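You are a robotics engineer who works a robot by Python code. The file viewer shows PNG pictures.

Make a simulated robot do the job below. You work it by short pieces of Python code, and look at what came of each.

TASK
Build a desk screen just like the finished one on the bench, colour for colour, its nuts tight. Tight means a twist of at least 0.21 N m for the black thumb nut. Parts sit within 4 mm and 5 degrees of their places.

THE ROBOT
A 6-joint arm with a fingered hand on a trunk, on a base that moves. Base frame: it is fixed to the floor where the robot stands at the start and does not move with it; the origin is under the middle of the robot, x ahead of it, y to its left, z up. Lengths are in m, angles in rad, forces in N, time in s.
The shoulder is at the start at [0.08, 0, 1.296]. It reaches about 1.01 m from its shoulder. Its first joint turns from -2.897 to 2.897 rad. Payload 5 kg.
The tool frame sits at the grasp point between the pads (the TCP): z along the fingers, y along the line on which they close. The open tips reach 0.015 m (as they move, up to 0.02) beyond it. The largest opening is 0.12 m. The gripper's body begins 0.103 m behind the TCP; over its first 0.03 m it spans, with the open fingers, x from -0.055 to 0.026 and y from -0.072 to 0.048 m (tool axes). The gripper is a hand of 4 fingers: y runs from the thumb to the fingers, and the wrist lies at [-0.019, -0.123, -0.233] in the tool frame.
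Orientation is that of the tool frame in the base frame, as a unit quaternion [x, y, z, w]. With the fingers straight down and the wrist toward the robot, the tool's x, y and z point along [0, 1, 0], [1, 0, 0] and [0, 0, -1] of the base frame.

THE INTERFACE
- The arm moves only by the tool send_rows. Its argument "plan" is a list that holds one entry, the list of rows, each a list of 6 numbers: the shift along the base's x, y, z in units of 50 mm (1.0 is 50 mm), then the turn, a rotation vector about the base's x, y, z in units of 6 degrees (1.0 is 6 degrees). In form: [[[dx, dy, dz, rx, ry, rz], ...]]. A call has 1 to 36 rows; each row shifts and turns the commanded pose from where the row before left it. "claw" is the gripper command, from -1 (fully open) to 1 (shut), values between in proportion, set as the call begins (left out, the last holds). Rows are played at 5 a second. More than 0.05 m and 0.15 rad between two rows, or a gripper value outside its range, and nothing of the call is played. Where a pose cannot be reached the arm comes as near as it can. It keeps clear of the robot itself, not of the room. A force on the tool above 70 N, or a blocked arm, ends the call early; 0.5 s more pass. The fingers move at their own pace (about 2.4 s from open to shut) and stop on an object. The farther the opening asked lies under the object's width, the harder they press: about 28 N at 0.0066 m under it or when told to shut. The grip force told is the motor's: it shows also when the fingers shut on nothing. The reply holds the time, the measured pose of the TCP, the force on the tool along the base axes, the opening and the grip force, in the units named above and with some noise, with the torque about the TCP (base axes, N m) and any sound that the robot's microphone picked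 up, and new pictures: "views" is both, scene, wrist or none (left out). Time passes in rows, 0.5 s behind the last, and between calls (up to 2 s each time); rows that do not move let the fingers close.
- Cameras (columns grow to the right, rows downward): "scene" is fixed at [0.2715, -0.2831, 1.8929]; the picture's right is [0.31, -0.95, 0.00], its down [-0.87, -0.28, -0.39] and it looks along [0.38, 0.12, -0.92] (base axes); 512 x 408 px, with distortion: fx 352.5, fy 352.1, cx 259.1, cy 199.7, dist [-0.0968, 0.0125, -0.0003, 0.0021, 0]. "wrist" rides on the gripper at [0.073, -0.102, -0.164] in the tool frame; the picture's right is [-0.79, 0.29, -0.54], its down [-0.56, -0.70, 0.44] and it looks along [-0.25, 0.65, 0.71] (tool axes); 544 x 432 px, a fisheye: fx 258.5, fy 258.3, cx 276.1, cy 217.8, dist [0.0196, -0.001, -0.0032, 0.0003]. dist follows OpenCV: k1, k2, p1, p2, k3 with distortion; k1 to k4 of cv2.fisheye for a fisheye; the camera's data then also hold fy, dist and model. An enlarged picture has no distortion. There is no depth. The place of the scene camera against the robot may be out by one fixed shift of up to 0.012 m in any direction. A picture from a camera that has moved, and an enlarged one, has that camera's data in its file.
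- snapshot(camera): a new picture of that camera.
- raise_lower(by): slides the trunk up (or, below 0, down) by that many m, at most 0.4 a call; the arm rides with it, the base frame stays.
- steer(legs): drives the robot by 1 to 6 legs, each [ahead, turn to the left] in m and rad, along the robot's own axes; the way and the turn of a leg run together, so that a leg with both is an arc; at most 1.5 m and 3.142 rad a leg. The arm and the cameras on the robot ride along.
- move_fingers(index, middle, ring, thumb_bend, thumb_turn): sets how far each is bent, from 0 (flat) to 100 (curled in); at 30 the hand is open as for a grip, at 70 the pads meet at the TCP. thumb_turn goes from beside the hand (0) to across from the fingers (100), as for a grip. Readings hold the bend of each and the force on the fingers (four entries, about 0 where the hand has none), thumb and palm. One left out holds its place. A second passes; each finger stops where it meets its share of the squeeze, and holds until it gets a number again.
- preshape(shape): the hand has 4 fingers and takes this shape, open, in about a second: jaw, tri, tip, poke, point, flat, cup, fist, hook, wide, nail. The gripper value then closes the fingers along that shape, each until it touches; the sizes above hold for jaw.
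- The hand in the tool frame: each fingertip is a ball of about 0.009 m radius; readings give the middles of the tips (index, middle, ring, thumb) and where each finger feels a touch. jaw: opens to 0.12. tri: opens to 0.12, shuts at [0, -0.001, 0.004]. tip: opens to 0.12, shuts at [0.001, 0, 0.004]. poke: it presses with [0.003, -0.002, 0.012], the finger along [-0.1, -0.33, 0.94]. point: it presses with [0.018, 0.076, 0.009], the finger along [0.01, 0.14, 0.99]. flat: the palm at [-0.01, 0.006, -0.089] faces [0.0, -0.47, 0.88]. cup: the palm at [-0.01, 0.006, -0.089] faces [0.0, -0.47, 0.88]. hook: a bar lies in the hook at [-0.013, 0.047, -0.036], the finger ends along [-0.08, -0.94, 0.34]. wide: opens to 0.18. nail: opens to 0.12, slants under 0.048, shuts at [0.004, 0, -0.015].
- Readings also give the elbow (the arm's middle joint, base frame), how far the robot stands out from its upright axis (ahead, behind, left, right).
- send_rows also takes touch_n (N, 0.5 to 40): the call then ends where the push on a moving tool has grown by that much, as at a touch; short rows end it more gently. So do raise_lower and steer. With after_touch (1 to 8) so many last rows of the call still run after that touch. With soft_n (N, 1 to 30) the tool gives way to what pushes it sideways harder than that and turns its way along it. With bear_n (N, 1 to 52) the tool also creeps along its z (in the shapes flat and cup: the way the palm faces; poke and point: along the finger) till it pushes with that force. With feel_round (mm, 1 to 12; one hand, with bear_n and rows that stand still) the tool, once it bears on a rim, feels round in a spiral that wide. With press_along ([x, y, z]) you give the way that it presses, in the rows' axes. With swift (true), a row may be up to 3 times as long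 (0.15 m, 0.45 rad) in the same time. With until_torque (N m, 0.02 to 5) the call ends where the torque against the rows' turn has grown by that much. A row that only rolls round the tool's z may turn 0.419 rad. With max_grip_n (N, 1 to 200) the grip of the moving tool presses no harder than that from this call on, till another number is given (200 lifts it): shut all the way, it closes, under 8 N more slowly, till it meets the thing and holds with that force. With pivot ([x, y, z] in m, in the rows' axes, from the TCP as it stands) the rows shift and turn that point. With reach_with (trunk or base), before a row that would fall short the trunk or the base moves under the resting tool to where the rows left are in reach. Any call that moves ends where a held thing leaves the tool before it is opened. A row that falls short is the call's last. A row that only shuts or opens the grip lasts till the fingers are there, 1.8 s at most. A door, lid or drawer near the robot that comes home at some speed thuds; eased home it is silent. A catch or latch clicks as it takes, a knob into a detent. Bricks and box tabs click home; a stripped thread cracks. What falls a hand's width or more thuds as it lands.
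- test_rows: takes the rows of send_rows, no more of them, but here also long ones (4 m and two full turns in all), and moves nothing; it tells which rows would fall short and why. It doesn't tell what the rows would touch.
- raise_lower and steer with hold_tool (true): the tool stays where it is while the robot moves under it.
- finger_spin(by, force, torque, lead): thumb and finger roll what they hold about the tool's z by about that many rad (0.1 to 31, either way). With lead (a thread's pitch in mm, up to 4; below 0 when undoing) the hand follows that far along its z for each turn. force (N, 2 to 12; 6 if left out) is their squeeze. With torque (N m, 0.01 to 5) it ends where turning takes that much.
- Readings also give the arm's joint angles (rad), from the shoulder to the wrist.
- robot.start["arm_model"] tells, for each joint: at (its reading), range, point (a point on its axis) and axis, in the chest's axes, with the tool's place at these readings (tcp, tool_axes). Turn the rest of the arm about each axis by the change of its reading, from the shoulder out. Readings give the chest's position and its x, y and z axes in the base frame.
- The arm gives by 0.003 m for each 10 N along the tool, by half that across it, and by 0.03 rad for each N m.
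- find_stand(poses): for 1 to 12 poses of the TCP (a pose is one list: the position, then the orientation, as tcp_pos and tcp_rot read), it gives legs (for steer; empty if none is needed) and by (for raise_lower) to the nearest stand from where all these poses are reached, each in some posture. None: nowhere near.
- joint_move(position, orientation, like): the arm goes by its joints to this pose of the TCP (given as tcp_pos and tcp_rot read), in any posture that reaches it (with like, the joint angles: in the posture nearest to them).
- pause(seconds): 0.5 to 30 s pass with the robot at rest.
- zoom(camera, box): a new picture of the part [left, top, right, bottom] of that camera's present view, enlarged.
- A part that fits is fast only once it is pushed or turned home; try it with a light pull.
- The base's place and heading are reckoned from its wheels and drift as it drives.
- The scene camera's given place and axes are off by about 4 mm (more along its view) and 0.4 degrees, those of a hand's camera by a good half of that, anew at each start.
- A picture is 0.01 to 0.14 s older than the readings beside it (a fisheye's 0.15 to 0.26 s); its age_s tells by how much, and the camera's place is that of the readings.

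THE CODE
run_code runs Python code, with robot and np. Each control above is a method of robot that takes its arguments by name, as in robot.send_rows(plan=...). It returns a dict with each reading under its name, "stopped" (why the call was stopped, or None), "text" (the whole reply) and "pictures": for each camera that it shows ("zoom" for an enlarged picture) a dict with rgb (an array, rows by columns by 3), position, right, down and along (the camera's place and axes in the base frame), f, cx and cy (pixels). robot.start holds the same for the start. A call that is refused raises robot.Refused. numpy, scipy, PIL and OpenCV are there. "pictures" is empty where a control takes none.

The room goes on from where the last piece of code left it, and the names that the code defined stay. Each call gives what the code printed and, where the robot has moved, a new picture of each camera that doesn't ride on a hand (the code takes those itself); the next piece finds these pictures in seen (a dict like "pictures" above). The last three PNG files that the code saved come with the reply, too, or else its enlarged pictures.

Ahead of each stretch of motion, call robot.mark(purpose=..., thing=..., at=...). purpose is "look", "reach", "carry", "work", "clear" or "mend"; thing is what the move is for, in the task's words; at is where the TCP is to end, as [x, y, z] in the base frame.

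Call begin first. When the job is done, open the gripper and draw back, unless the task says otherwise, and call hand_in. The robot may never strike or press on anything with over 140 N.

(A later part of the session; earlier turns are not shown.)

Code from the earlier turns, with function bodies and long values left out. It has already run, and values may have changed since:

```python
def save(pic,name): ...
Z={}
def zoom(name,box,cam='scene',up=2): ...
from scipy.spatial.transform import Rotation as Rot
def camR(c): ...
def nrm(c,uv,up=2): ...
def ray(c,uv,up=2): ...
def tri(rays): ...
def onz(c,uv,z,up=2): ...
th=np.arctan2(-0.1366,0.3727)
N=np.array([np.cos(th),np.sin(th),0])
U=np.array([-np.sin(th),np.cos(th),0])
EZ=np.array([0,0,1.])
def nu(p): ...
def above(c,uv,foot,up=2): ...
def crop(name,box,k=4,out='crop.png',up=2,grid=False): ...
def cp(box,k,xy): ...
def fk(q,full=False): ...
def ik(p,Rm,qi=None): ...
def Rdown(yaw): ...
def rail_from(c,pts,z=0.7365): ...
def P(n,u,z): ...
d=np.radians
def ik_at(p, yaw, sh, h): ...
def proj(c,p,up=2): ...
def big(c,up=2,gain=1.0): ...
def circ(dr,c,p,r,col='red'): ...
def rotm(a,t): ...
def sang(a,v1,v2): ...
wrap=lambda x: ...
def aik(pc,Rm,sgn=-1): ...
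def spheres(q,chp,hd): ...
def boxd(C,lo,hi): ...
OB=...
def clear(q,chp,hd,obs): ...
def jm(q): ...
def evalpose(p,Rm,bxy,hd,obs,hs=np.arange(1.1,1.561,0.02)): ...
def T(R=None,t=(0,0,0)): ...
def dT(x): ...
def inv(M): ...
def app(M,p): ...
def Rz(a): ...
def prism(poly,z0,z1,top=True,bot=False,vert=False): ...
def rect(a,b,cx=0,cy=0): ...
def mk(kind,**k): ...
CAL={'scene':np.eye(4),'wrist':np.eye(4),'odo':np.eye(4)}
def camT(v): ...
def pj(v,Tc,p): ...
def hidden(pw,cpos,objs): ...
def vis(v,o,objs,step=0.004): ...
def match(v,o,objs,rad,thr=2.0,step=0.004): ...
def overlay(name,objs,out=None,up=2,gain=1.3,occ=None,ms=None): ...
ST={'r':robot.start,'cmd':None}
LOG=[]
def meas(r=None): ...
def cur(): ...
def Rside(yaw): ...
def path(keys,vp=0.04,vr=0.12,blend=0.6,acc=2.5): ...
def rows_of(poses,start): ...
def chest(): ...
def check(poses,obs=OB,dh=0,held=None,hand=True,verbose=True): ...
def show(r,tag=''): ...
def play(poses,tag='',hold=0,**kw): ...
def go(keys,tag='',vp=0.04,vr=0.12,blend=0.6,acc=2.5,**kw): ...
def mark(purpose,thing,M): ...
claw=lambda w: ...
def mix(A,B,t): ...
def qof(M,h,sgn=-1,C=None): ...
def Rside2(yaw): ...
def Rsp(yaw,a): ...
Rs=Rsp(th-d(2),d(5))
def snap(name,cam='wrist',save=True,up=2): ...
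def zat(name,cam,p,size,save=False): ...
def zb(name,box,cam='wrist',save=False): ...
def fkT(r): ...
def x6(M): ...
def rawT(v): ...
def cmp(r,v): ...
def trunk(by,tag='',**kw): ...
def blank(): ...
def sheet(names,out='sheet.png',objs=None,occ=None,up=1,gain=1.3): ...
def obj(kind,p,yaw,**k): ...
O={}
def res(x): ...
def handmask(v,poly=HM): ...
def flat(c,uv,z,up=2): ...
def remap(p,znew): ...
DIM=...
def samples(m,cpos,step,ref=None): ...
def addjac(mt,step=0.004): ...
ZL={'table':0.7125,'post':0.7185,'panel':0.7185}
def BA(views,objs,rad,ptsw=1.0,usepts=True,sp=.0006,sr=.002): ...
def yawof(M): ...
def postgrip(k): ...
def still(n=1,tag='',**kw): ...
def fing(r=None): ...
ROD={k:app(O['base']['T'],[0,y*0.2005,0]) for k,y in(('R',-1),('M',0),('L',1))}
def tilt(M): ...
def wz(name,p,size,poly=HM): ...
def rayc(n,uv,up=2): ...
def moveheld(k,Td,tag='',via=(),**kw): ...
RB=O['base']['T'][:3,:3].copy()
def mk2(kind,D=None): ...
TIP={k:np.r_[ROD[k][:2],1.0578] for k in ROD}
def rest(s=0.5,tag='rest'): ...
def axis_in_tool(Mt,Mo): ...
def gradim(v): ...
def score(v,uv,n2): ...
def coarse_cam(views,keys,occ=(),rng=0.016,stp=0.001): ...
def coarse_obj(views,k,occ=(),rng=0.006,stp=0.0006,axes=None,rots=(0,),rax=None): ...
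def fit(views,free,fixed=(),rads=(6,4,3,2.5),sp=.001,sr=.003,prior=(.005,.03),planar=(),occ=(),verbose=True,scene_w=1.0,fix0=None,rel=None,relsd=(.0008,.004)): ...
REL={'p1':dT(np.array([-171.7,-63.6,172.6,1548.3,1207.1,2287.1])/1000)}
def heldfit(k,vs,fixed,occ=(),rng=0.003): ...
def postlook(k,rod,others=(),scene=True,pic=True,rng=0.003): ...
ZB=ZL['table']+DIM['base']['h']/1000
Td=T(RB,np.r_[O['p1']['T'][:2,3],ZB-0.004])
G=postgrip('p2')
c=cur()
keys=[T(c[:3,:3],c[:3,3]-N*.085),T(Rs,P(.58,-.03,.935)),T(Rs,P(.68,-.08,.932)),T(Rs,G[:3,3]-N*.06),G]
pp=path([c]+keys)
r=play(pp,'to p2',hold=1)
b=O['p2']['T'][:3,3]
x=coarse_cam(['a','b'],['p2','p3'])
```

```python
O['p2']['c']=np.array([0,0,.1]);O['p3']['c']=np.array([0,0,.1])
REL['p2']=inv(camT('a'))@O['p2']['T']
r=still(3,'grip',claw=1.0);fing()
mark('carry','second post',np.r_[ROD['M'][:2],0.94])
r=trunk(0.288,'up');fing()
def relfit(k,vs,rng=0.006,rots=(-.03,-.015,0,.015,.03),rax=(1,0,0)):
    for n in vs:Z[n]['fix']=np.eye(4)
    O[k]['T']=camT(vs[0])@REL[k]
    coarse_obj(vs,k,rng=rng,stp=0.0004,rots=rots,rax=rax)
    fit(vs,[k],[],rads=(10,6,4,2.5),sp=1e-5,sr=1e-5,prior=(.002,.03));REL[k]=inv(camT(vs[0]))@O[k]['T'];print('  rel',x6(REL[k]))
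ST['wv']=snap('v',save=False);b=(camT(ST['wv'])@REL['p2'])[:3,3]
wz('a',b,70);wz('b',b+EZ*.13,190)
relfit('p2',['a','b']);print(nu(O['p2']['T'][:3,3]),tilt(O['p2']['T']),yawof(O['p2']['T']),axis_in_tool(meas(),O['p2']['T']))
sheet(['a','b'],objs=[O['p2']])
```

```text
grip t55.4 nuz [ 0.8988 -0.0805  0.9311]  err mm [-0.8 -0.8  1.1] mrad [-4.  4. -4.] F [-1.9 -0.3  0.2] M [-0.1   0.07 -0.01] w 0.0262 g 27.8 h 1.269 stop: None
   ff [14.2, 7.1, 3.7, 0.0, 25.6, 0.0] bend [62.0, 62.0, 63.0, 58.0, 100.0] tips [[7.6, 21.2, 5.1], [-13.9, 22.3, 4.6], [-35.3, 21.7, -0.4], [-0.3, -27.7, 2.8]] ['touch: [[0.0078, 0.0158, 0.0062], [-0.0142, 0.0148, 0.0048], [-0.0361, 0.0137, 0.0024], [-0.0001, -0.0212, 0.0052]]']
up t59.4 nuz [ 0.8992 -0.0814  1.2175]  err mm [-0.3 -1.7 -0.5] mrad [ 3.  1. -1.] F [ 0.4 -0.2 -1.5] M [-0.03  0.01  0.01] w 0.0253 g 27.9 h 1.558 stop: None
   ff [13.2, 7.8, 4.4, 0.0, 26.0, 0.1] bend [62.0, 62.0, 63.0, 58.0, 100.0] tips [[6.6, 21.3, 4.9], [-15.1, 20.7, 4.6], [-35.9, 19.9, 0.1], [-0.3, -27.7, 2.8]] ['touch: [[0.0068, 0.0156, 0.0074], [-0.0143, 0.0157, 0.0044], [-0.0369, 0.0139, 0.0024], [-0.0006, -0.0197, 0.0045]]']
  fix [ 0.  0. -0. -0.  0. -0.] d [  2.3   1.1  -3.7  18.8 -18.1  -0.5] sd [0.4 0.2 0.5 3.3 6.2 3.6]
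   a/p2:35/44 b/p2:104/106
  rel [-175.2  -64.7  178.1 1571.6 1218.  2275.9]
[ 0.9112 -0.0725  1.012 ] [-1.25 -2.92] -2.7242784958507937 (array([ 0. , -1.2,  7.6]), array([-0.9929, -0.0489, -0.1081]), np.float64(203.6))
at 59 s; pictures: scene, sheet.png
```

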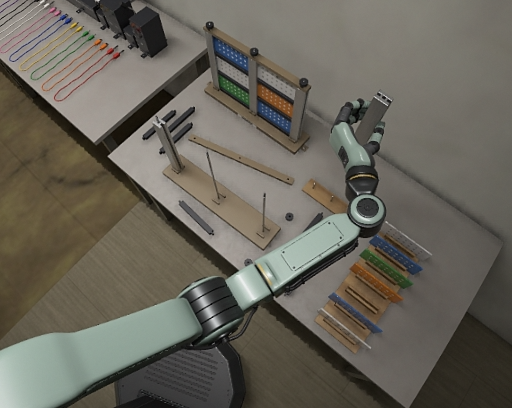

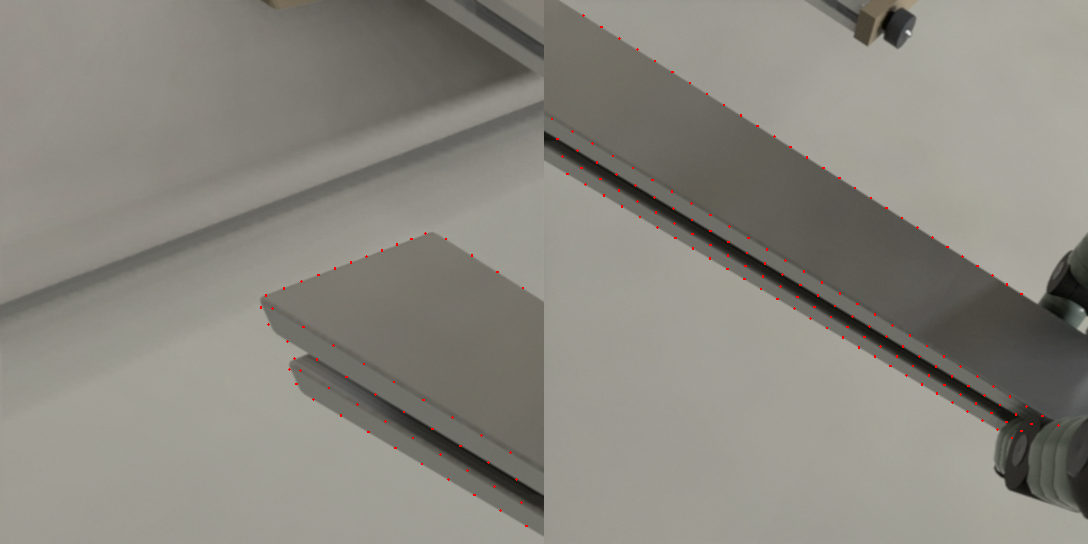

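```python
REL['p2'][:3,3]*=0.982;O['p2']['T']=camT('a')@REL['p2']
Td=T(RB,TIP['M']+EZ*.014);V=T(RB,TIP['M']+P(.10,-.13,.025))
c=cur();Hd=inv(O['p2']['T'])@c;check(path([c,V@Hd,Td@Hd]))
moveheld('p2',Td,'over M',via=[V],hold=2)
postlook('p2','M',['bar','L3','p1'])
```

```text
13 rows; clear {} max dq [0.09 0.08 0.   0.17 0.1  0.04 0.12] q6 -0.99 -0.84 end q [ 0.08  0.07  0.    2.14  0.52 -0.84 -1.96]
over M t62.4 nuz [0.6562 0.2471 1.2777]  err mm [ 1.5 -0.5  1.6] mrad [ 4.  1. -0.] F [ 0.2 -0.8 -0.6] M [-0.05  0.02  0.01] w 0.0252 g 28.0 h 1.5576 stop: None
  fix [ 0.5 -1.4 -0.6 -0.6  4.1 -2.9] d [  3.4   2.4  -5.9  -7.1 -22.  -24.7] sd [0.1 0.1 0.2 0.6 0.5 2.7]
   a/p2:31/36 a2/p2:47/50 a2/base:45/51 a2/bar:93/99 a2/L3:42/44 a2/p1:36/38 b/p2:101/105 c/p2:95/105 c/base:103/122 c/bar:112/112 c/L3:6/42 c/p1:73/164 d/p2:116/159 d/p1:12/57
  foot-tip mm [ 6.   3.9 12.7] tilt [-1.33  0.05] yaw -1.37 rel [-177.6  -62.3  180.7 1564.  1220.8 2242.6]
at 62 s; pictures: scene, sheet.png
```

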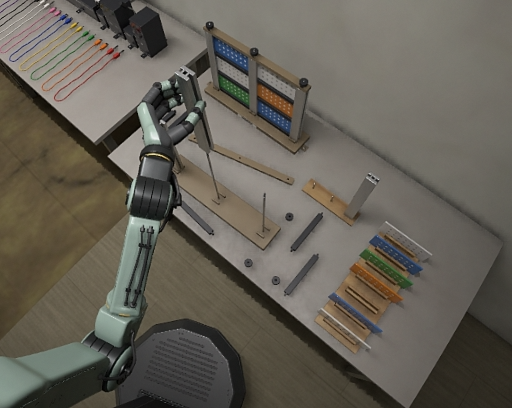

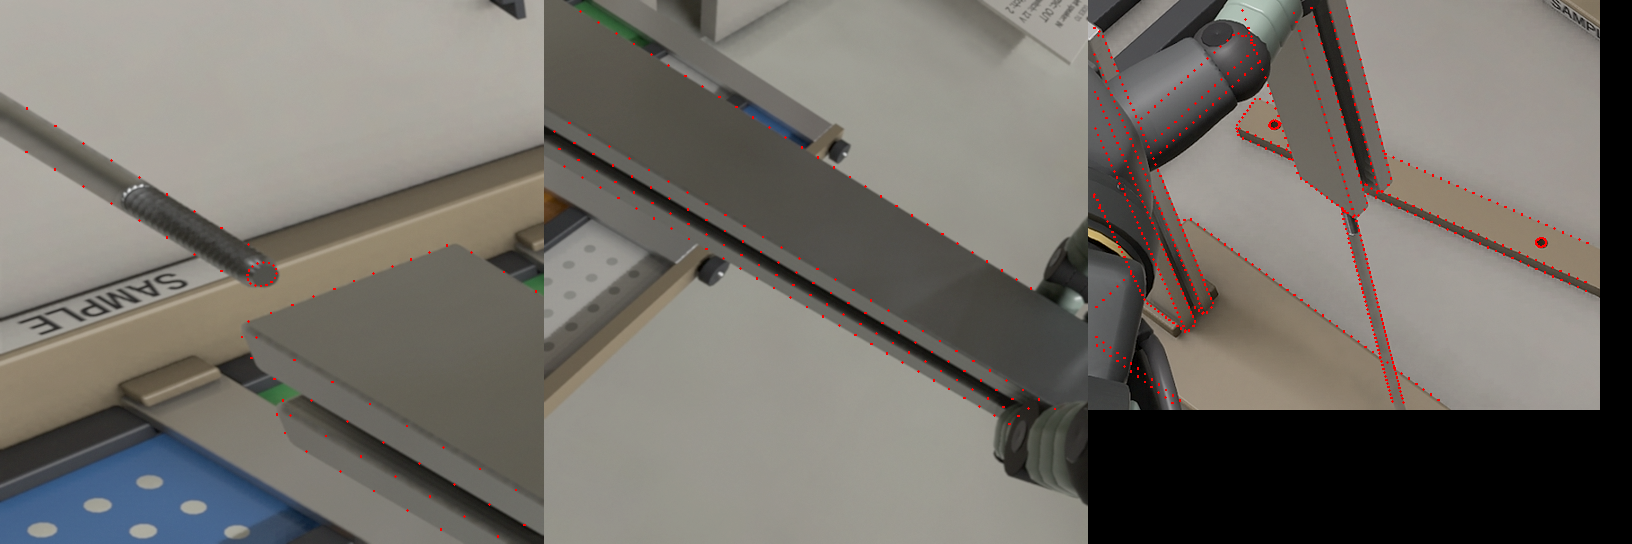

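```python
moveheld('p2',T(RB,TIP['M']+EZ*.004),'align',vp=0.005,acc=1,hold=2)
postlook('p2','M',['bar','L3','p1'],pic=False)
```

```text
align t63.7 nuz [0.6547 0.2414 1.2682]  err mm [ 1.3 -2.1  0.7] mrad [-7.  2. -5.] F [-0.2 -0.2 -2. ] M [ 0.    0.02 -0.02] w 0.0252 g 27.8 h 1.5576 stop: None
  fix [ 0.7 -1.  -0.6 -6.   9.1 -2.4] d [-1.5  0.1  0.6 -1.9 -4.  -1.3] sd [0.2 0.2 0.4 1.  1.  2.7]
   a/p2:31/39 a2/p2:56/59 a2/base:31/32 a2/bar:88/91 a2/L3:35/37 b/p2:99/104 c/p2:85/114 c/base:88/111 c/bar:95/104 c/L3:4/42 c/p1:59/164 d/p2:108/157 d/p1:19/67
  foot-tip mm [ 0.4 -1.8  5.8] tilt [-0.2   0.25] yaw -0.5 rel [-177.3  -61.9  180.4 1565.1 1220.6 2240.7]
at 64 s; pictures: scene, none.png
```

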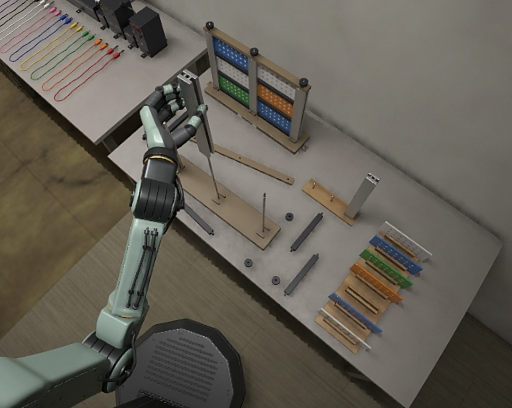

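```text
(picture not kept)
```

```python
c=cur();s1=P(-.0007,.0015,-0.002)
r=go([T(None,s1)@c,T(None,s1-EZ*.018)@c],'enter',vp=0.004,blend=0.2,acc=1,touch_n=4);fing()
```

```text
enter t65.6 nuz [0.6524 0.243  1.2479]  err mm [-0.3 -2.   0.4] mrad [-5.  5. -5.] F [ 0.1  0.5 -1.6] M [ 0.01 -0.01  0.02] w 0.0252 g 28.1 h 1.5576 stop: None
   ff [15.4, 7.2, 4.3, 0.0, 24.9, 0.1] bend [62.0, 62.0, 63.0, 58.0, 100.0] tips [[6.6, 20.4, 5.3], [-15.1, 20.7, 4.6], [-35.9, 19.9, 0.1], [1.2, -26.2, 3.8]] ['touch: [[0.0069, 0.0159, 0.0054], [-0.0152, 0.0137, 0.0057], [-0.0356, 0.0141, 0.002], [-0.001, -0.0202, 0.0049]]']
at 66 s; pictures: scene
```

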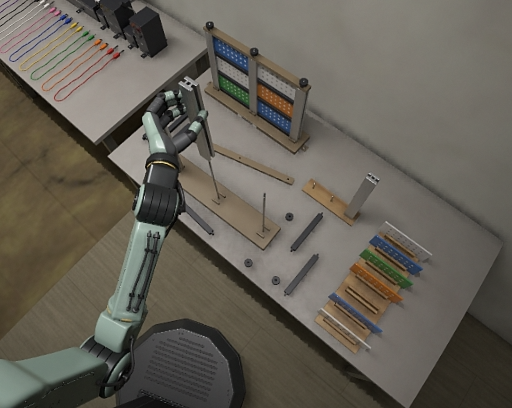

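```python
r=trunk(-0.292,'slide');fing()
if not r['stopped'] and np.linalg.norm(np.array(r['wrist_force'])[:2])<4:
    c=cur();Yw=T(Rz(d(0.3))@c[:3,:3],c[:3,3]-EZ*.021)
    r=go([Yw],'seat',vp=0.005,acc=1,touch_n=5);fing()
O['p2']['T']=T(RB,np.r_[ROD['M'][:2],ZB])
zat('c','scene',O['p2']['T'][:3,3]+EZ*.16,100);sheet(['c'],objs=[O['p2']],up=2)
```

```text
slide t69.6 nuz [0.6531 0.2431 0.9569]  err mm [ 0.4 -1.8  1.4] mrad [-3.  1. -4.] F [-0.5  0.2 -2.3] M [ 0.02  0.02 -0.04] w 0.0248 g 28.0 h 1.2679 stop: None
   ff [16.6, 6.9, 3.9, 0.0, 25.7, 0.0] bend [63.0, 62.0, 64.0, 58.0, 100.0] tips [[6.6, 20.4, 5.3], [-15.1, 20.7, 4.6], [-35.9, 19.9, 0.1], [1.2, -26.2, 3.8]] ['touch: [[0.0068, 0.0168, 0.0058], [-0.0144, 0.0148, 0.0055], [-0.0361, 0.0138, 0.001], [-0.001, -0.0205, 0.0045]]']
seat t71.3 nuz [0.6522 0.2432 0.942 ]  F [-0.9 -0.2 -0.9] M [ 0.04 -0.03 -0.02] w 0.0248 g 27.7 h 1.2678 stop: stopped in row 6: the force on the tool changed by as much as was asked; the commanded pose now lies on the row's line, as far along as the tool got
   ff [17.1, 7.9, 4.2, 0.1, 27.0, 0.0] bend [63.0, 62.0, 64.0, 58.0, 100.0] tips [[6.6, 20.4, 5.3], [-15.1, 20.7, 4.6], [-35.9, 19.9, 0.1], [-0.6, -25.3, 3.2]] ['touch: [[0.0076, 0.0161, 0.0047], [-0.0151, 0.0146, 0.0054], [-0.0359, 0.0144, 0.001], [-0.0014, -0.0206, 0.004]]']
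at 71 s; pictures: scene, sheet.png
```

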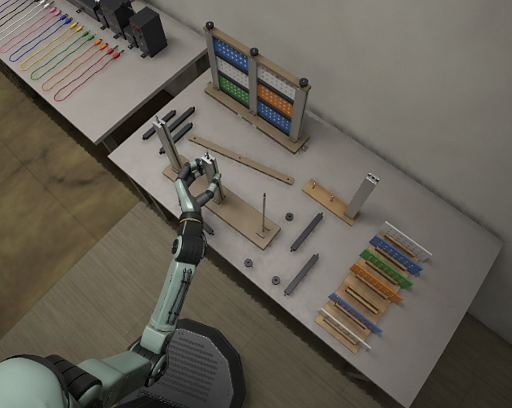

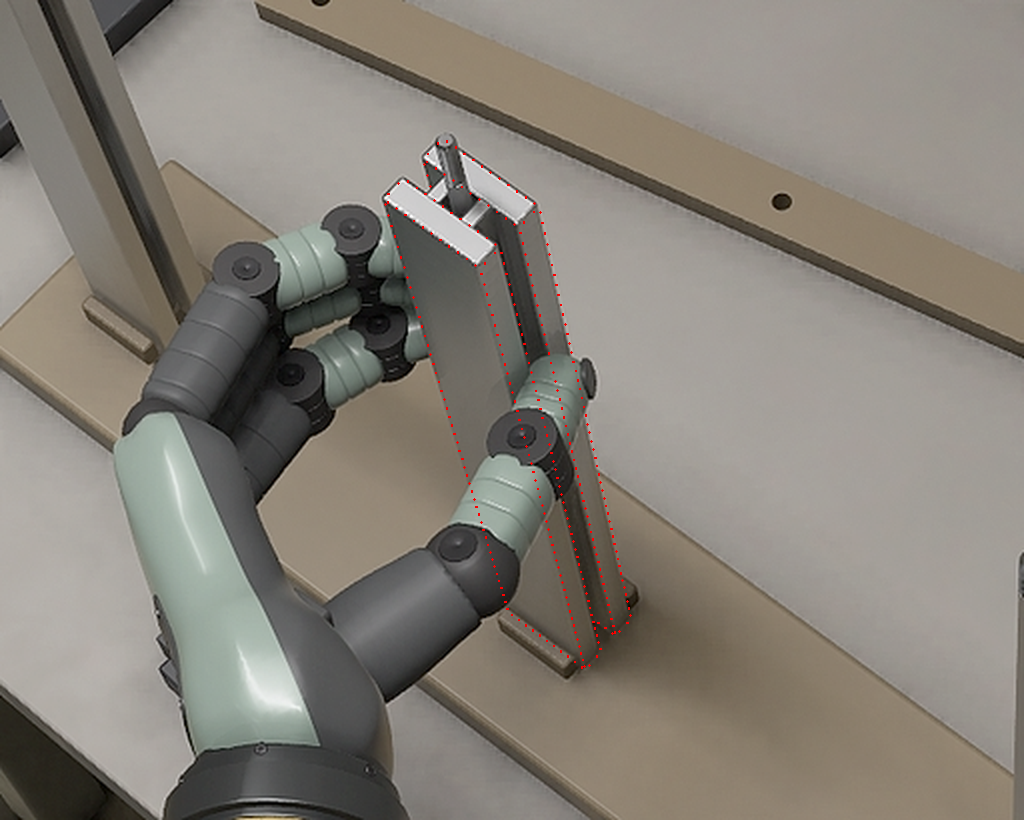

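```python
OB['pM']=([.646,.225,.7],[.672,.261,1.025])
for a in(5,7,8):
    for z in(.93,.945,.955):
        print(a,z,qof(T(Rsp(th-d(2),d(a)),[*O['p3']['T'][:2,3],z]),1.268).round(2))
```

```text
5 0.93 [ 0.82  0.82  0.    0.72  1.51 -1.08 -3.09]
5 0.945 [ 0.82  0.81  0.    0.78  1.48 -1.09 -3.03]
5 0.955 [ 0.82  0.81  0.    0.82  1.46 -1.09 -2.99]
7 0.93 [ 0.82  0.82  0.    0.74  1.47 -1.09 -3.03]
7 0.945 [ 0.82  0.82  0.    0.8   1.44 -1.09 -2.97]
7 0.955 [ 0.82  0.81  0.    0.83  1.42 -1.1  -2.94]
8 0.93 [ 0.82  0.82  0.    0.75  1.44 -1.09 -3.  ]
8 0.945 [ 0.82  0.82  0.    0.8   1.42 -1.1  -2.94]
8 0.955 [ 0.82  0.82  0.    0.84  1.4  -1.1  -2.91]
at 71 s; pictures: none, as the robot has not moved
```

```python
Rs=Rsp(th-d(2),d(7.5));c=cur();p=O['p3']['T'][:3,3]
G=T(Rs,np.array([p[0],p[1],0.945])-N*0.004+U*0.0005)
keys=[T(c[:3,:3],c[:3,3]-N*.075),T(Rs,P(.585,-.02,.945)),T(Rs,P(.70,-.15,.945)),T(Rs,G[:3,3]-N*.06),G]
pp=path([c]+keys);Q=check(pp)
tr=robot.test_rows(plan=[rows_of(pp,c)])['text'];print(tr[:120])
if tr.startswith('every'):
    mark('clear','second post',keys[0]);still(1,'open',claw=claw(0.058))
    mark('reach','third post',G);r=play(pp,'to p3',hold=1)
    ST['wv']=snap('v',save=False);b=O['p3']['T'][:3,3]
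    wz('a',b,90);wz('b',b+EZ*.14,190)
    x=coarse_cam(['a','b'],['p3']);fit(['a','b'],[],['p3','R1'],fix0=x)
    print('post in tool',axis_in_tool(meas(),O['p3']['T']))
    sheet(['a','b'],objs=[O[j] for j in ['p3','R1']])
```

```text
20 rows; clear {'h:rM': (31, 0), 'h:rR': (44, 9), 'h:pM': (15, 0), 'mast': (44, 4)} max dq [0.13 0.1  0.   0.19 0.13 0.08 0.1 ] q6 -1.32 -0.78 end q [ 0.82  0.8   0.    0.83  1.42 -1.1  -2.94]
every row is in reach
fingertips at the last pose, as now bent (base frame): [[0.799, -0.44, 0.938], [0.802, -0.44, 0.95
open t73.0 nuz [0.6525 0.2432 0.9417]  F [ 0.6 -0.7 -0.8] M [0.04 0.   0.02] w 0.0565 g 0.1 h 1.2679 stop: None
to p3 t77.6 nuz [ 0.8955 -0.157   0.9449]  err mm [-0.6  1.5 -0.1] mrad [-1.  2.  6.] F [-0.5  0.1 -0.5] M [ 0.02  0.04 -0.05] w 0.0565 g 0.2 h 1.2679 stop: None
  fix [ 0.3  0.1 -0.5 -2.6  0.5 -1.9] d [] sd []
   a/p3:40/55 b/p3:103/108
post in tool (array([ 0. , -1.8,  4.7]), array([-0.9913, -0.001 , -0.132 ]), np.float64(218.1))
at 78 s; pictures: scene, sheet.png
```

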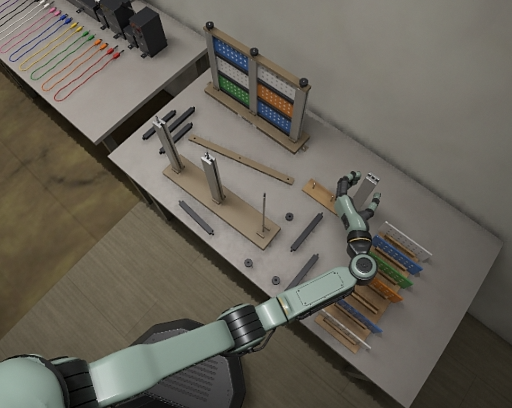

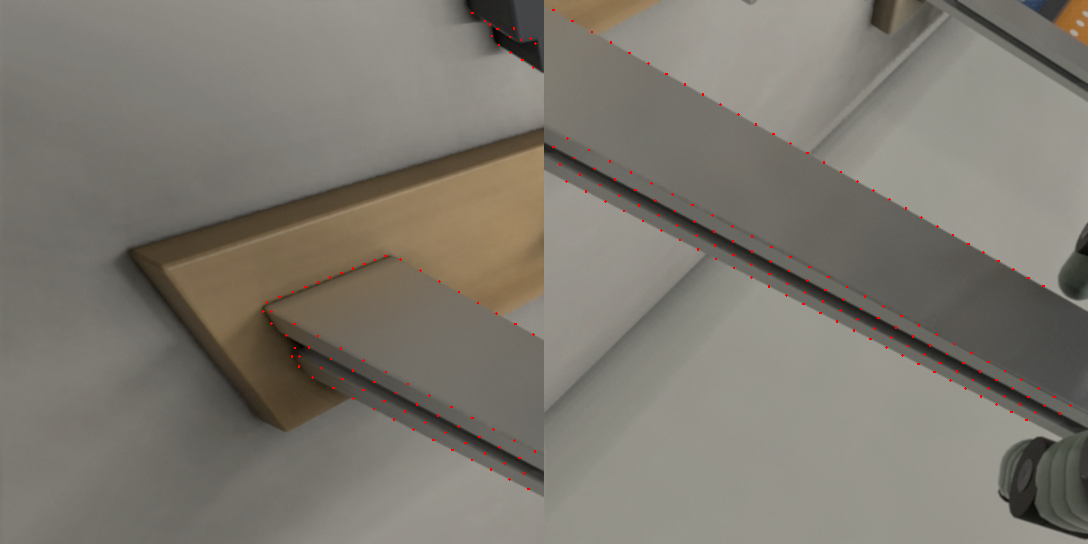

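```python
REL['p3']=inv(camT('a'))@O['p3']['T']
r=still(3,'grip',claw=1.0);fing()
mark('carry','third post',np.r_[ROD['R'][:2],0.956])
r=trunk(0.29,'up');fing()
ST['wv']=snap('v',save=False);b=(camT(ST['wv'])@REL['p3'])[:3,3]
wz('a',b,70);wz('b',b+EZ*.14,190)
relfit('p3',['a','b']);print(nu(O['p3']['T'][:3,3]),tilt(O['p3']['T']),yawof(O['p3']['T']),axis_in_tool(meas(),O['p3']['T']))
sheet(['a','b'],objs=[O['p3']])
```

```text
grip t79.5 nuz [ 0.8953 -0.1573  0.9454]  err mm [-0.8  1.2  0.4] mrad [-1.  0.  3.] F [-1.  -0.7  0.4] M [-0.1   0.05  0.04] w 0.0253 g 28.0 h 1.2679 stop: None
   ff [14.9, 5.9, 4.0, 0.1, 25.6, 0.1] bend [63.0, 62.0, 63.0, 58.0, 100.0] tips [[9.4, 20.9, 5.2], [-13.4, 21.2, 5.5], [-35.9, 19.9, 1.0], [0.2, -26.7, 2.9]] ['touch: [[0.0083, 0.0155, 0.0059], [-0.0139, 0.0138, 0.0052], [-0.036, 0.014, 0.004], [-0.0001, -0.021, 0.0053]]']
up t83.7 nuz [ 0.8971 -0.1574  1.2348]  err mm [ 1.   1.1 -0.2] mrad [ 2. -1.  3.] F [-0.1 -0.3 -2.2] M [ 0.01  0.01 -0.02] w 0.0242 g 28.6 h 1.5559 stop: None
   ff [15.5, 7.0, 4.7, 0.0, 27.2, 0.2] bend [63.0, 62.0, 63.0, 58.0, 100.0] tips [[8.3, 20.4, 4.5], [-15.4, 21.0, 5.7], [-36.0, 20.0, 0.6], [0.2, -26.7, 2.9]] ['touch: [[0.0088, 0.0155, 0.0054], [-0.0141, 0.0141, 0.0055], [-0.0361, 0.0135, 0.0033], [0.0004, -0.021, 0.0043]]']
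  fix [ 0.  0. -0. -0.  0. -0.] d [ 3.1  1.3 -2.6  0.1  3.4 -9.2] sd [0.4 0.2 0.6 3.1 6.1 3.7]
   a/p3:39/45 b/p3:106/110
  rel [-190.2  -66.4  176.1 1576.1 1190.9 2258.5]
[ 0.9046 -0.1529  1.0149] [ 0.04 -1.98] -2.7886485640007663 (array([ 0. , -2.8,  7.8]), array([-0.9913, -0.0323, -0.1278]), np.float64(217.1))
at 84 s; pictures: scene, sheet.png
```

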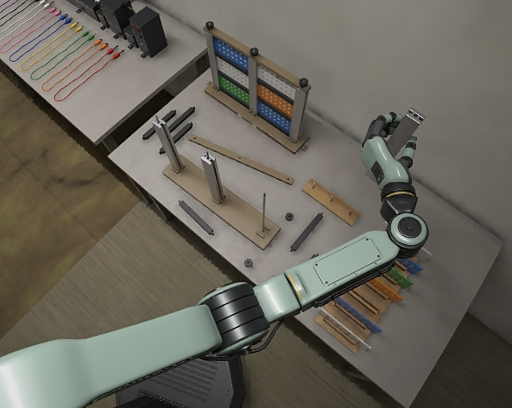

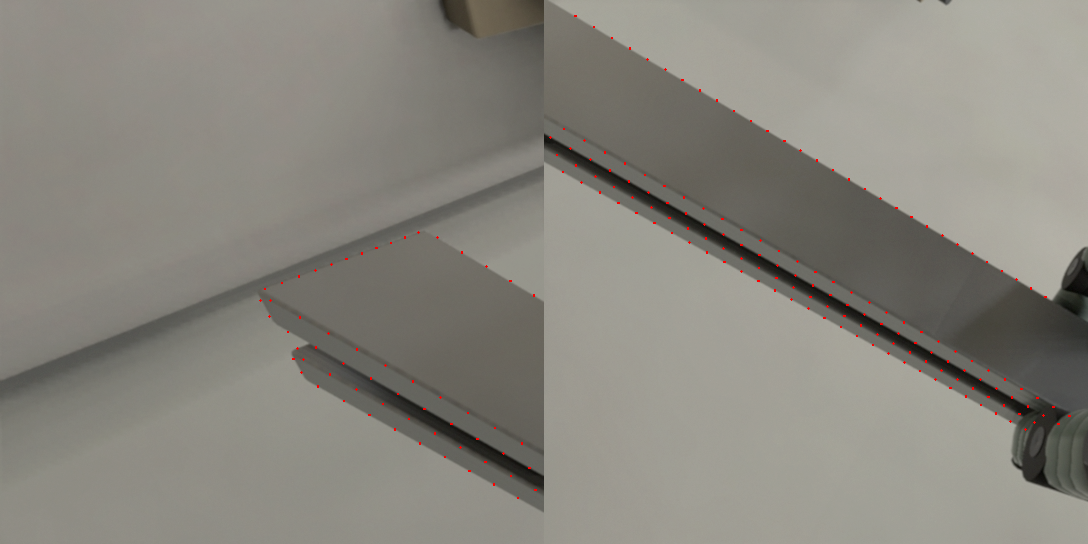

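```python
Td=T(RB,TIP['R']+EZ*.012);V=T(RB,TIP['R']+P(.09,-.08,.025))
c=cur();Hd=inv(O['p3']['T'])@c;check(path([c,V@Hd,Td@Hd]))
moveheld('p3',Td,'over R',via=[V],hold=2)
postlook('p3','R',['bar','n1','p2'])
```

```text
11 rows; clear {} max dq [0.03 0.09 0.   0.2  0.06 0.03 0.12] q6 -1.24 -1.11 end q [ 0.65  0.1   0.    2.18  1.05 -1.21 -2.25]
over R t86.3 nuz [0.6486 0.0452 1.2911]  err mm [-0.9  1.3  0.3] mrad [ 0.  2. -1.] F [ 0.1  0.4 -2.2] M [0.   0.02 0.03] w 0.0242 g 28.0 h 1.556 stop: None
  fix [-0.1 -2.4 -0.3 -0.8  2.9 -5.4] d [-2.   0.3  0.2 -3.9 -2.  -7.1] sd [0.3 0.2 0.4 0.6 0.9 3. ]
   a/p3:34/42 a2/p3:51/55 a2/base:116/205 a2/bar:164/174 a2/p2:161/191 b/p3:111/115 c/p3:57/125 c/base:94/121 c/bar:83/87 c/n1:31/32 d/p3:88/164 d/bar:60/79
  foot-tip mm [-3.7  1.1 12.1] tilt [0.1  0.11] yaw -0.8 rel [-189.5  -66.9  174.5 1567.7 1196.  2256.9]
at 86 s; pictures: scene, sheet.png
```

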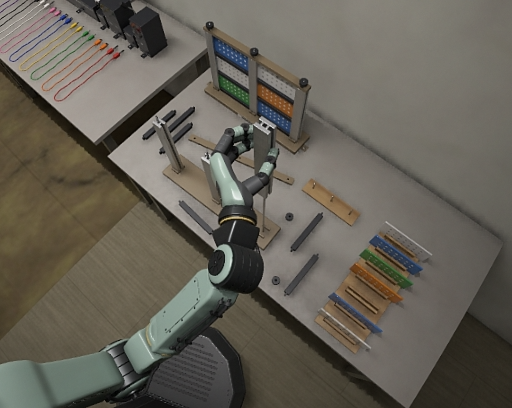

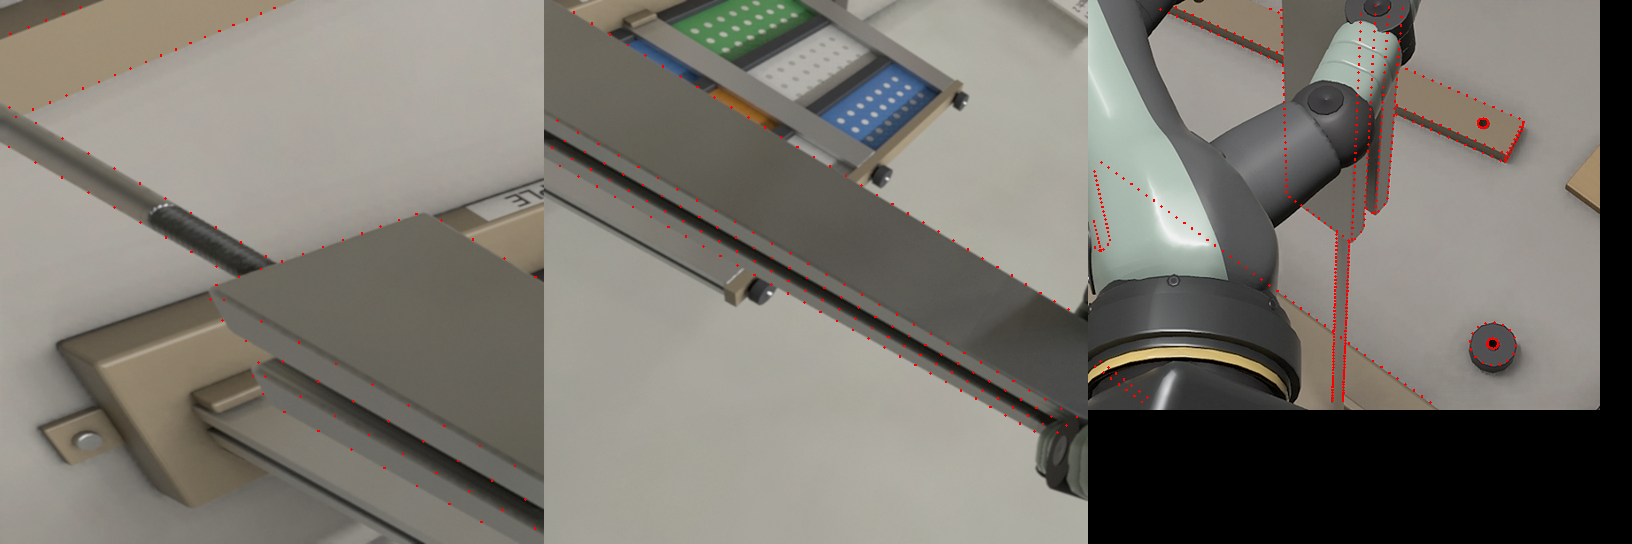

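```python
moveheld('p3',T(RB,TIP['R']+EZ*.004),'align',vp=0.005,acc=1,hold=2)
postlook('p3','R',['bar','n1','p2'],pic=False)
```

```text
align t87.4 nuz [0.653  0.0434 1.2823]  err mm [ 0.2  1.1 -0.4] mrad [ 0.  4. -3.] F [ 0.5  0.1 -1. ] M [-0.03 -0.01  0.  ] w 0.0242 g 27.9 h 1.5555 stop: None
  fix [-1.2 -0.9  0.1 -0.9  4.4 -1.9] d [-0.4  0.1 -0.8 -1.7 -2.6  2.5] sd [0.3 0.2 0.6 0.8 1.2 2.9]
   a/p3:30/41 a2/p3:55/59 a2/base:32/33 a2/bar:162/171 a2/p2:36/44 b/p3:105/115 c/p3:60/128 c/base:92/122 c/bar:80/87 c/n1:31/32 d/p3:97/168 d/bar:68/104
  foot-tip mm [-0.2 -0.7  4.4] tilt [0.08 0.08] yaw -0.08 rel [-188.9  -66.5  174.  1569.  1194.  2257.5]
at 87 s; pictures: scene, none.png
```

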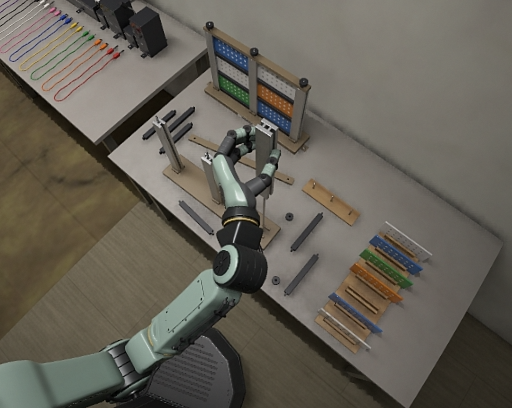

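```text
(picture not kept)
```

```python
c=cur();s1=P(.0002,.0006,-0.002)
r=go([T(None,s1)@c,T(None,s1-EZ*.017)@c],'enter',vp=0.004,blend=0.2,acc=1,touch_n=4);fing()
if not r['stopped']:
    r=trunk(-0.292,'slide')
    if not r['stopped'] and np.linalg.norm(np.array(r['wrist_force'])[:2])<4:
        c=cur();r=go([T(None,-EZ*.021)@c],'seat',vp=0.005,acc=1,touch_n=5);fing()
O['p3']['T']=T(RB,np.r_[ROD['R'][:2],ZB])
zat('c','scene',O['p3']['T'][:3,3]+EZ*.16,100);sheet(['c'],objs=[O['p3']],up=2)
```

```text
enter t88.9 nuz [0.6528 0.0444 1.2635]  err mm [-0.2  1.5 -0.2] mrad [ 2.  3. -1.] F [ 0.1  0.8 -1.1] M [0.02 0.01 0.  ] w 0.0244 g 28.3 h 1.5555 stop: None
   ff [17.3, 6.6, 4.9, 0.0, 28.3, 0.0] bend [63.0, 62.0, 63.0, 58.0, 100.0] tips [[8.4, 19.3, 5.1], [-15.4, 21.0, 5.7], [-36.2, 19.3, 0.0], [0.2, -26.7, 2.9]] ['touch: [[0.0086, 0.0148, 0.0048], [-0.0144, 0.0134, 0.0065], [-0.0354, 0.0135, 0.0029], [-0.0003, -0.0219, 0.0042]]']
slide t92.7 nuz [0.6527 0.0438 0.973 ]  err mm [-0.3  0.9  1.3] mrad [ 0.  4. -3.] F [-1.6  0.  -1.6] M [0.01 0.03 0.01] w 0.0244 g 28.6 h 1.266 stop: None
seat t94.6 nuz [0.653  0.0427 0.9571]  F [-0.3 -0.3  0.9] M [ 0.02 -0.03  0.04] w 0.0244 g 28.2 h 1.2684 stop: stopped in row 6: the force on the tool changed by as much as was asked; the commanded pose now lies on the row's line, as far along as the tool got
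   ff [17.9, 7.1, 4.8, 0.1, 28.5, 0.0] bend [63.0, 62.0, 64.0, 58.0, 100.0] tips [[8.5, 20.3, 5.0], [-15.4, 21.0, 5.7], [-35.8, 19.3, -1.4], [0.2, -26.7, 2.9]] ['touch: [[0.0078, 0.0145, 0.0058], [-0.015, 0.0136, 0.0054], [-0.036, 0.0139, 0.0004], [0.0002, -0.0209, 0.0036]]']
at 95 s; pictures: scene, sheet.png
```

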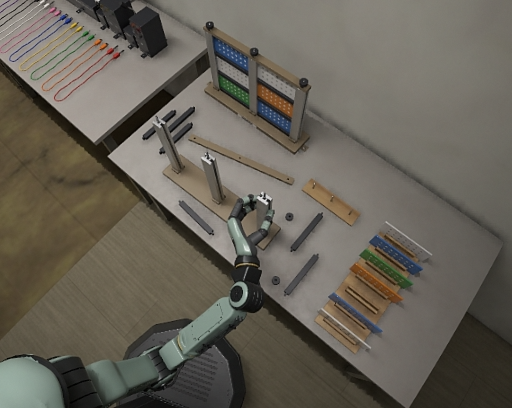

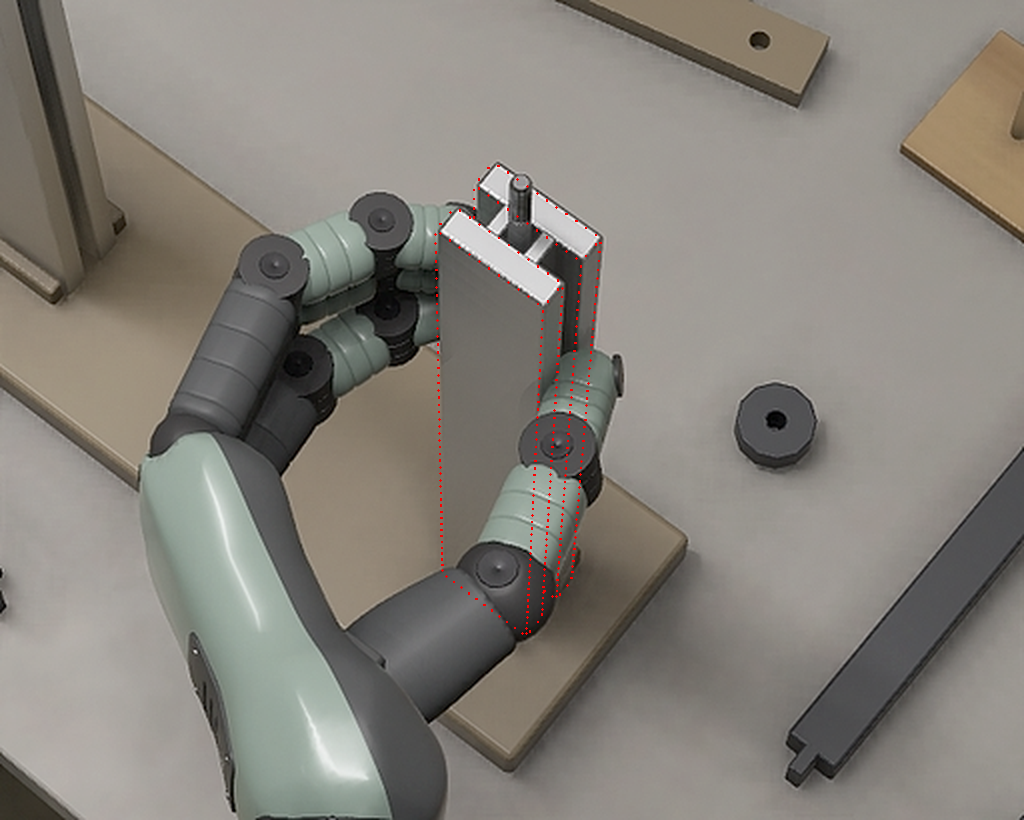

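```python
OB['pR']=([.645,.024,.7],[.671,.060,1.025])
for k in('rL','rM','rR'):OB[k]=(OB[k][0],OB[k][1])
OB['base']=([.609,.002,.7],[.709,.483,.7353])
ZT=ZL['table']
def Rtilt(yaw,a): 
    R=Rdown(yaw);return rotm(R[:,1],a)@R
def railgrip(k,flip=False,xo=0.015,yo=0.0,a=6,z=0.0145):
    M=O[k]['T'];yaw=np.arctan2(M[1,0],M[0,0])
    if flip:yaw+=np.pi
    R=Rdown(yaw);return T(Rtilt(yaw,d(a)),np.r_[M[:2,3],ZT+z]+R[:,0]*xo+R[:,1]*yo)
BAY={'L':(ROD['L']+ROD['M'])/2,'R':(ROD['R']+ROD['M'])/2}
def hrange(M,obs=OB,C=None):
    C=chest() if C is None else C;hd=np.arctan2(C[1,0],C[0,0]);s=''
    for h in np.arange(1.12,1.57,0.04):
        q=qof(M,h,C=C)
        if q is None or jm(q)<0.02:s+='  --  ';continue
        s+=' %4.0f '%(1000*clear(q,np.r_[C[:2,3],h],hd,obs)[0])
    return s
print('h      ',' '.join('%.3f'%h for h in np.arange(1.12,1.57,0.04)))
print(yawof(O['F']['T']),yawof(O['R1']['T']))
for nm,M in[('F',railgrip('F',True)),('R1',railgrip('R1',True)),('R2',railgrip('R2',True)),
  ('Ltop',T(Rtilt(th,d(6)),np.r_[BAY['L'][:2],1.06]+U*.015)),('Lbot',T(Rtilt(th,d(6)),np.r_[BAY['L'][:2],.75]+U*.015)),
  ('Rtop',T(Rtilt(th,d(6)),np.r_[BAY['R'][:2],1.06]+U*.015)),('Rbot',T(Rtilt(th,d(6)),np.r_[BAY['R'][:2],.75]+U*.015)),
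  ('Lptop',T(Rdown(th),np.r_[BAY['L'][:2],1.11]+U*.015)),('Rptop',T(Rdown(th),np.r_[BAY['R'][:2],1.11]+U*.015))]+[(k,T(Rdown(th-d(2)),np.r_[O[k]['T'][:2,3],.79]+U*.015)) for k in('g','o','b2','w2','b1')]:
    print('%6s'%nm,hrange(M))
```

```text
h       1.120 1.160 1.200 1.240 1.280 1.320 1.360 1.400 1.440 1.480 1.520 1.560
174.0070958160367 -92.04677906955655
     F    94    94    94    94    94    94    94    94    94    94    94    94 
    R1   --    --    --    --    --    --    --    --    --    --    --    --  
    R2   --    --    --    --     35    35   --    --    --    --    --    --  
  Ltop   --    --    --    --    113   113   113   113   113   113   113   113 
  Lbot    29    29    29    29    29    29    29    29    29    29   --    --  
  Rtop   --    --    --    --    --    113   113   113   113   113   113   113 
  Rbot    30    30    30    30    30    30    30    30    30    30    30    30 
 Lptop   --    --    --    --    --    164   164   164   164   164   164   164 
 Rptop   --    --    --    --    --    --    --    164   164   160   154   148 
     g    71    71    71    71   --    --    --    --    --    --    --    --  
     o    71    71    71    71    71    71    71   --    --    --    --    --  
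    b2    71    71    71    71    71    71    71    71    71    71    71   --  
    w2    73    73    73    73    73    73    73    73    73    73    73    73 
    b1   --    --    --    --    --    --    --    --    --    --    --    --
at 95 s; pictures: none, as the robot has not moved
```

```python
HAND=[((0.008,.03,0),.011),((-.036,.03,0),.011),((0,-.03,0),.011),((0.008,.046,-.009),.011),((-.036,.046,-.012),.011),((0.008,.058,-.04),.012),((-.036,.058,-.04),.012),((-.014,.025,-.09),.03),((-.04,.02,-.09),.02),((0.01,.02,-.09),.02),((0,-.05,-.06),.02)]
c=cur();G=railgrip('F',True,yo=-0.003);pre=T(None,EZ*.05-N*.004)@G
keys=[T(c[:3,:3],c[:3,3]-N*.075),T(mix(c[:3,:3],G[:3,:3],.55),P(.555,.14,.90)),T(G[:3,:3],pre[:3,3]+EZ*.05-N*.01),pre]
pp=path([c]+keys);Q=check(pp)
tr=robot.test_rows(plan=[rows_of(pp,c)])['text'];print(tr[:160])
```

```text
23 rows; clear {'h:table': (46, 22), 'h:rM': (40, 22), 'h:rR': (18, 0), 'h:pM': (28, 22), 'h:pR': (0, 0), 'h:base': (42, 22), 'mast': (32, 7)} max dq [0.08 0.1  0.   0.1  0.17 0.08 0.23] q6 -1.63 -0.9 end q [-0.21  0.15  0.    1.95 -0.31 -1.52  0.62]
every row is in reach
fingertips at the last pose, as now bent (base frame): [[0.636, 0.073, 0.776], [0.627, 0.052, 0.774], [0.616, 0.034, 0.778], [0.59, 0.087,
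at 95 s; pictures: scene
```

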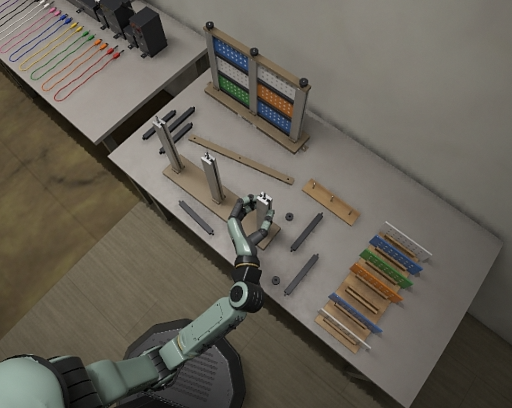

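```python
mark('clear','third post',keys[0]);still(1,'open',claw=claw(0.052))
mark('reach','first rail',G);r=play(pp,'to F',hold=1)
def locate(k,others=(),size=170,pic=True,extra=()):
    """wrist look at a lying part: returns the true tool pose as the camera gives it"""
    ST['wv']=snap('v',save=False);p=O[k]['T'][:3,3]
    wz('a',p+O[k]['T'][:3,1]*.045,size);wz('b',p-O[k]['T'][:3,1]*.045,size);vs=['a','b']
    x=coarse_cam(vs,[k]+list(others));x=fit(vs,[],[k]+list(others),fix0=x,sp=.002,occ=extra)
    Mt=camT('a')@inv(HE);print('  tool by camera - cmd: mm',(nu(Mt[:3,3]-cur()[:3,3])*1000).round(1),'mrad',(nu(Rot.from_matrix(Mt[:3,:3]@cur()[:3,:3].T).as_rotvec())*1000).round(0))
    if pic:sheet(vs,objs=[O[j] for j in [k]+list(others)])
    else:blank()
    return Mt
# mean camera-in-tool from all stops so far
L=[inv(meas(LOG[v['stop']-1]) if v['stop']>0 else meas(robot.start))@rawT(v) for n,v in Z.items() if n in('wA','v1a','v2a','v3a','v4a','v5a','v6a','a')]
print(np.array([x6(m) for m in L]))
HE=T(Rot.from_matrix([m[:3,:3] for m in L]).mean().as_matrix(),np.mean([m[:3,3] for m in L],0))@CAL['wrist'];print(x6(HE))
Mt=locate('F',['base','p2','p1'])
```

```text
open t96.0 nuz [0.6532 0.0426 0.9568]  F [-0.  -0.8  0.8] M [0.02 0.02 0.  ] w 0.0521 g 0.1 h 1.2684 stop: None
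to F t101.0 nuz [0.5509 0.2817 0.7798]  err mm [-0.2  1.9 -1.3] mrad [ 0. -2. -6.] F [-0.   0.4  0.2] M [0.02 0.01 0.02] w 0.0521 g 0.1 h 1.2684 stop: None
[[  72.  -101.3 -164.1 -604.2  838.  2449.9]
 [  74.6 -102.2 -161.8 -612.3  839.6 2454.8]
 [  72.2 -102.  -163.5 -604.7  840.5 2452.7]
 [  74.5 -100.5 -163.5 -607.   836.8 2455. ]
 [  74.2 -102.  -163.9 -610.3  835.6 2454.4]
 [  73.9 -102.  -164.  -609.   835.7 2454.3]
 [  71.7 -103.3 -164.  -608.8  837.  2454.6]
 [  72.8 -100.9 -163.  -609.   838.6 2452.1]]
[  73.8 -101.6 -164.9 -603.7  836.8 2453.9]
  fix [ 0.8  1.5  0.1  0.7  0.9 -1.2] d [] sd []
   b/F:46/47 b/base:27/36
  tool by camera - cmd: mm [ 0.   0.8 -0.3] mrad [ 0. -3. -5.]
at 101 s; pictures: scene, sheet.png
```

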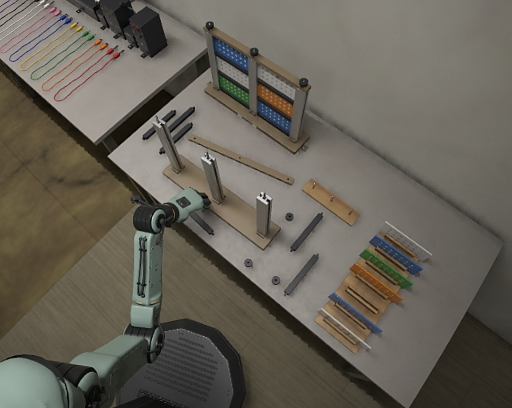

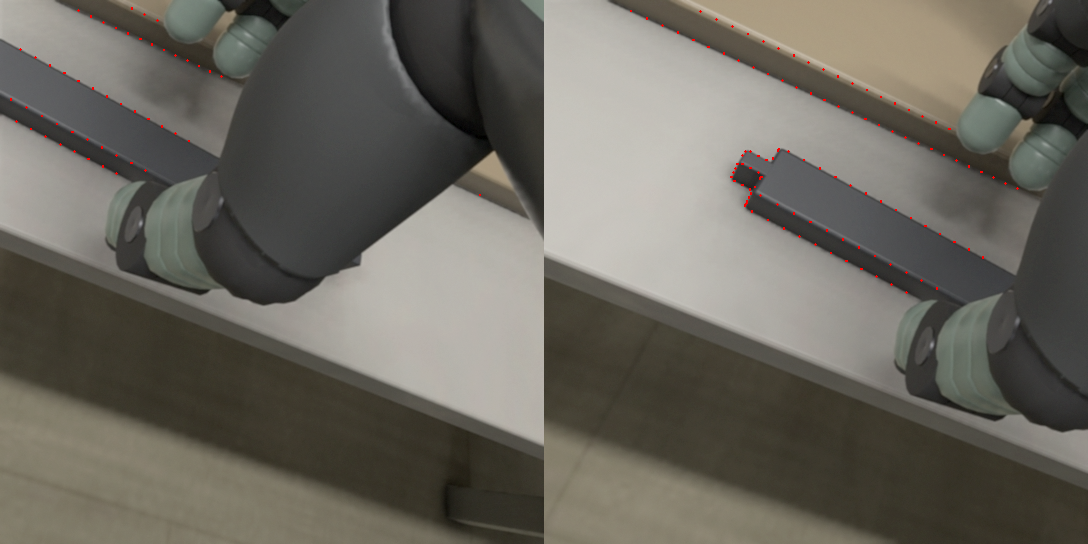

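```python
r=go([G],'down',vp=0.01,acc=1,claw=claw(0.034),touch_n=4);fing()
r=still(3,'grip',claw=1.0);fing()
ST['wv']=snap('v',save=False);p=O['F']['T'][:3,3]
wz('a',p+U*.04,170);zat('c','scene',p,90);sheet(['a','c'],objs=[O['F']])
```

```text
down t103.1 nuz [0.5543 0.2818 0.7531]  F [ 0.6 -0.5  1.7] M [-0.03 -0.03  0.  ] w 0.0338 g 0.1 h 1.2684 stop: stopped in row 5: the force on the tool changed by as much as was asked; the commanded pose now lies on the row's line, as far along as the tool got
   ff [0.0, 1.7, 0.1, 0.1, 0.0, 0.0] bend [59.0, 59.0, 59.0, 58.0, 100.0] tips [[8.2, 24.9, 5.9], [-14.3, 26.8, 4.7], [-34.9, 26.7, 0.4], [-0.2, -27.3, 2.9]] ['touch: [-, [-0.0197, 0.0224, 0.0143], -, -]']
grip t105.5 nuz [0.5524 0.2825 0.7517]  F [-0.1 -0.3  0.1] M [0.01 0.   0.03] w 0.0 g 27.6 h 1.2684 stop: None
   ff [0.1, 0.1, 0.0, 0.0, 0.0, 0.1] bend [71.0, 72.0, 71.0, 72.0, 100.0] tips [[10.4, 4.6, 3.6], [-14.0, 1.9, 2.7], [-35.3, 5.7, 1.2], [0.0, -3.3, 1.4]] []
at 106 s; pictures: scene, sheet.png
```

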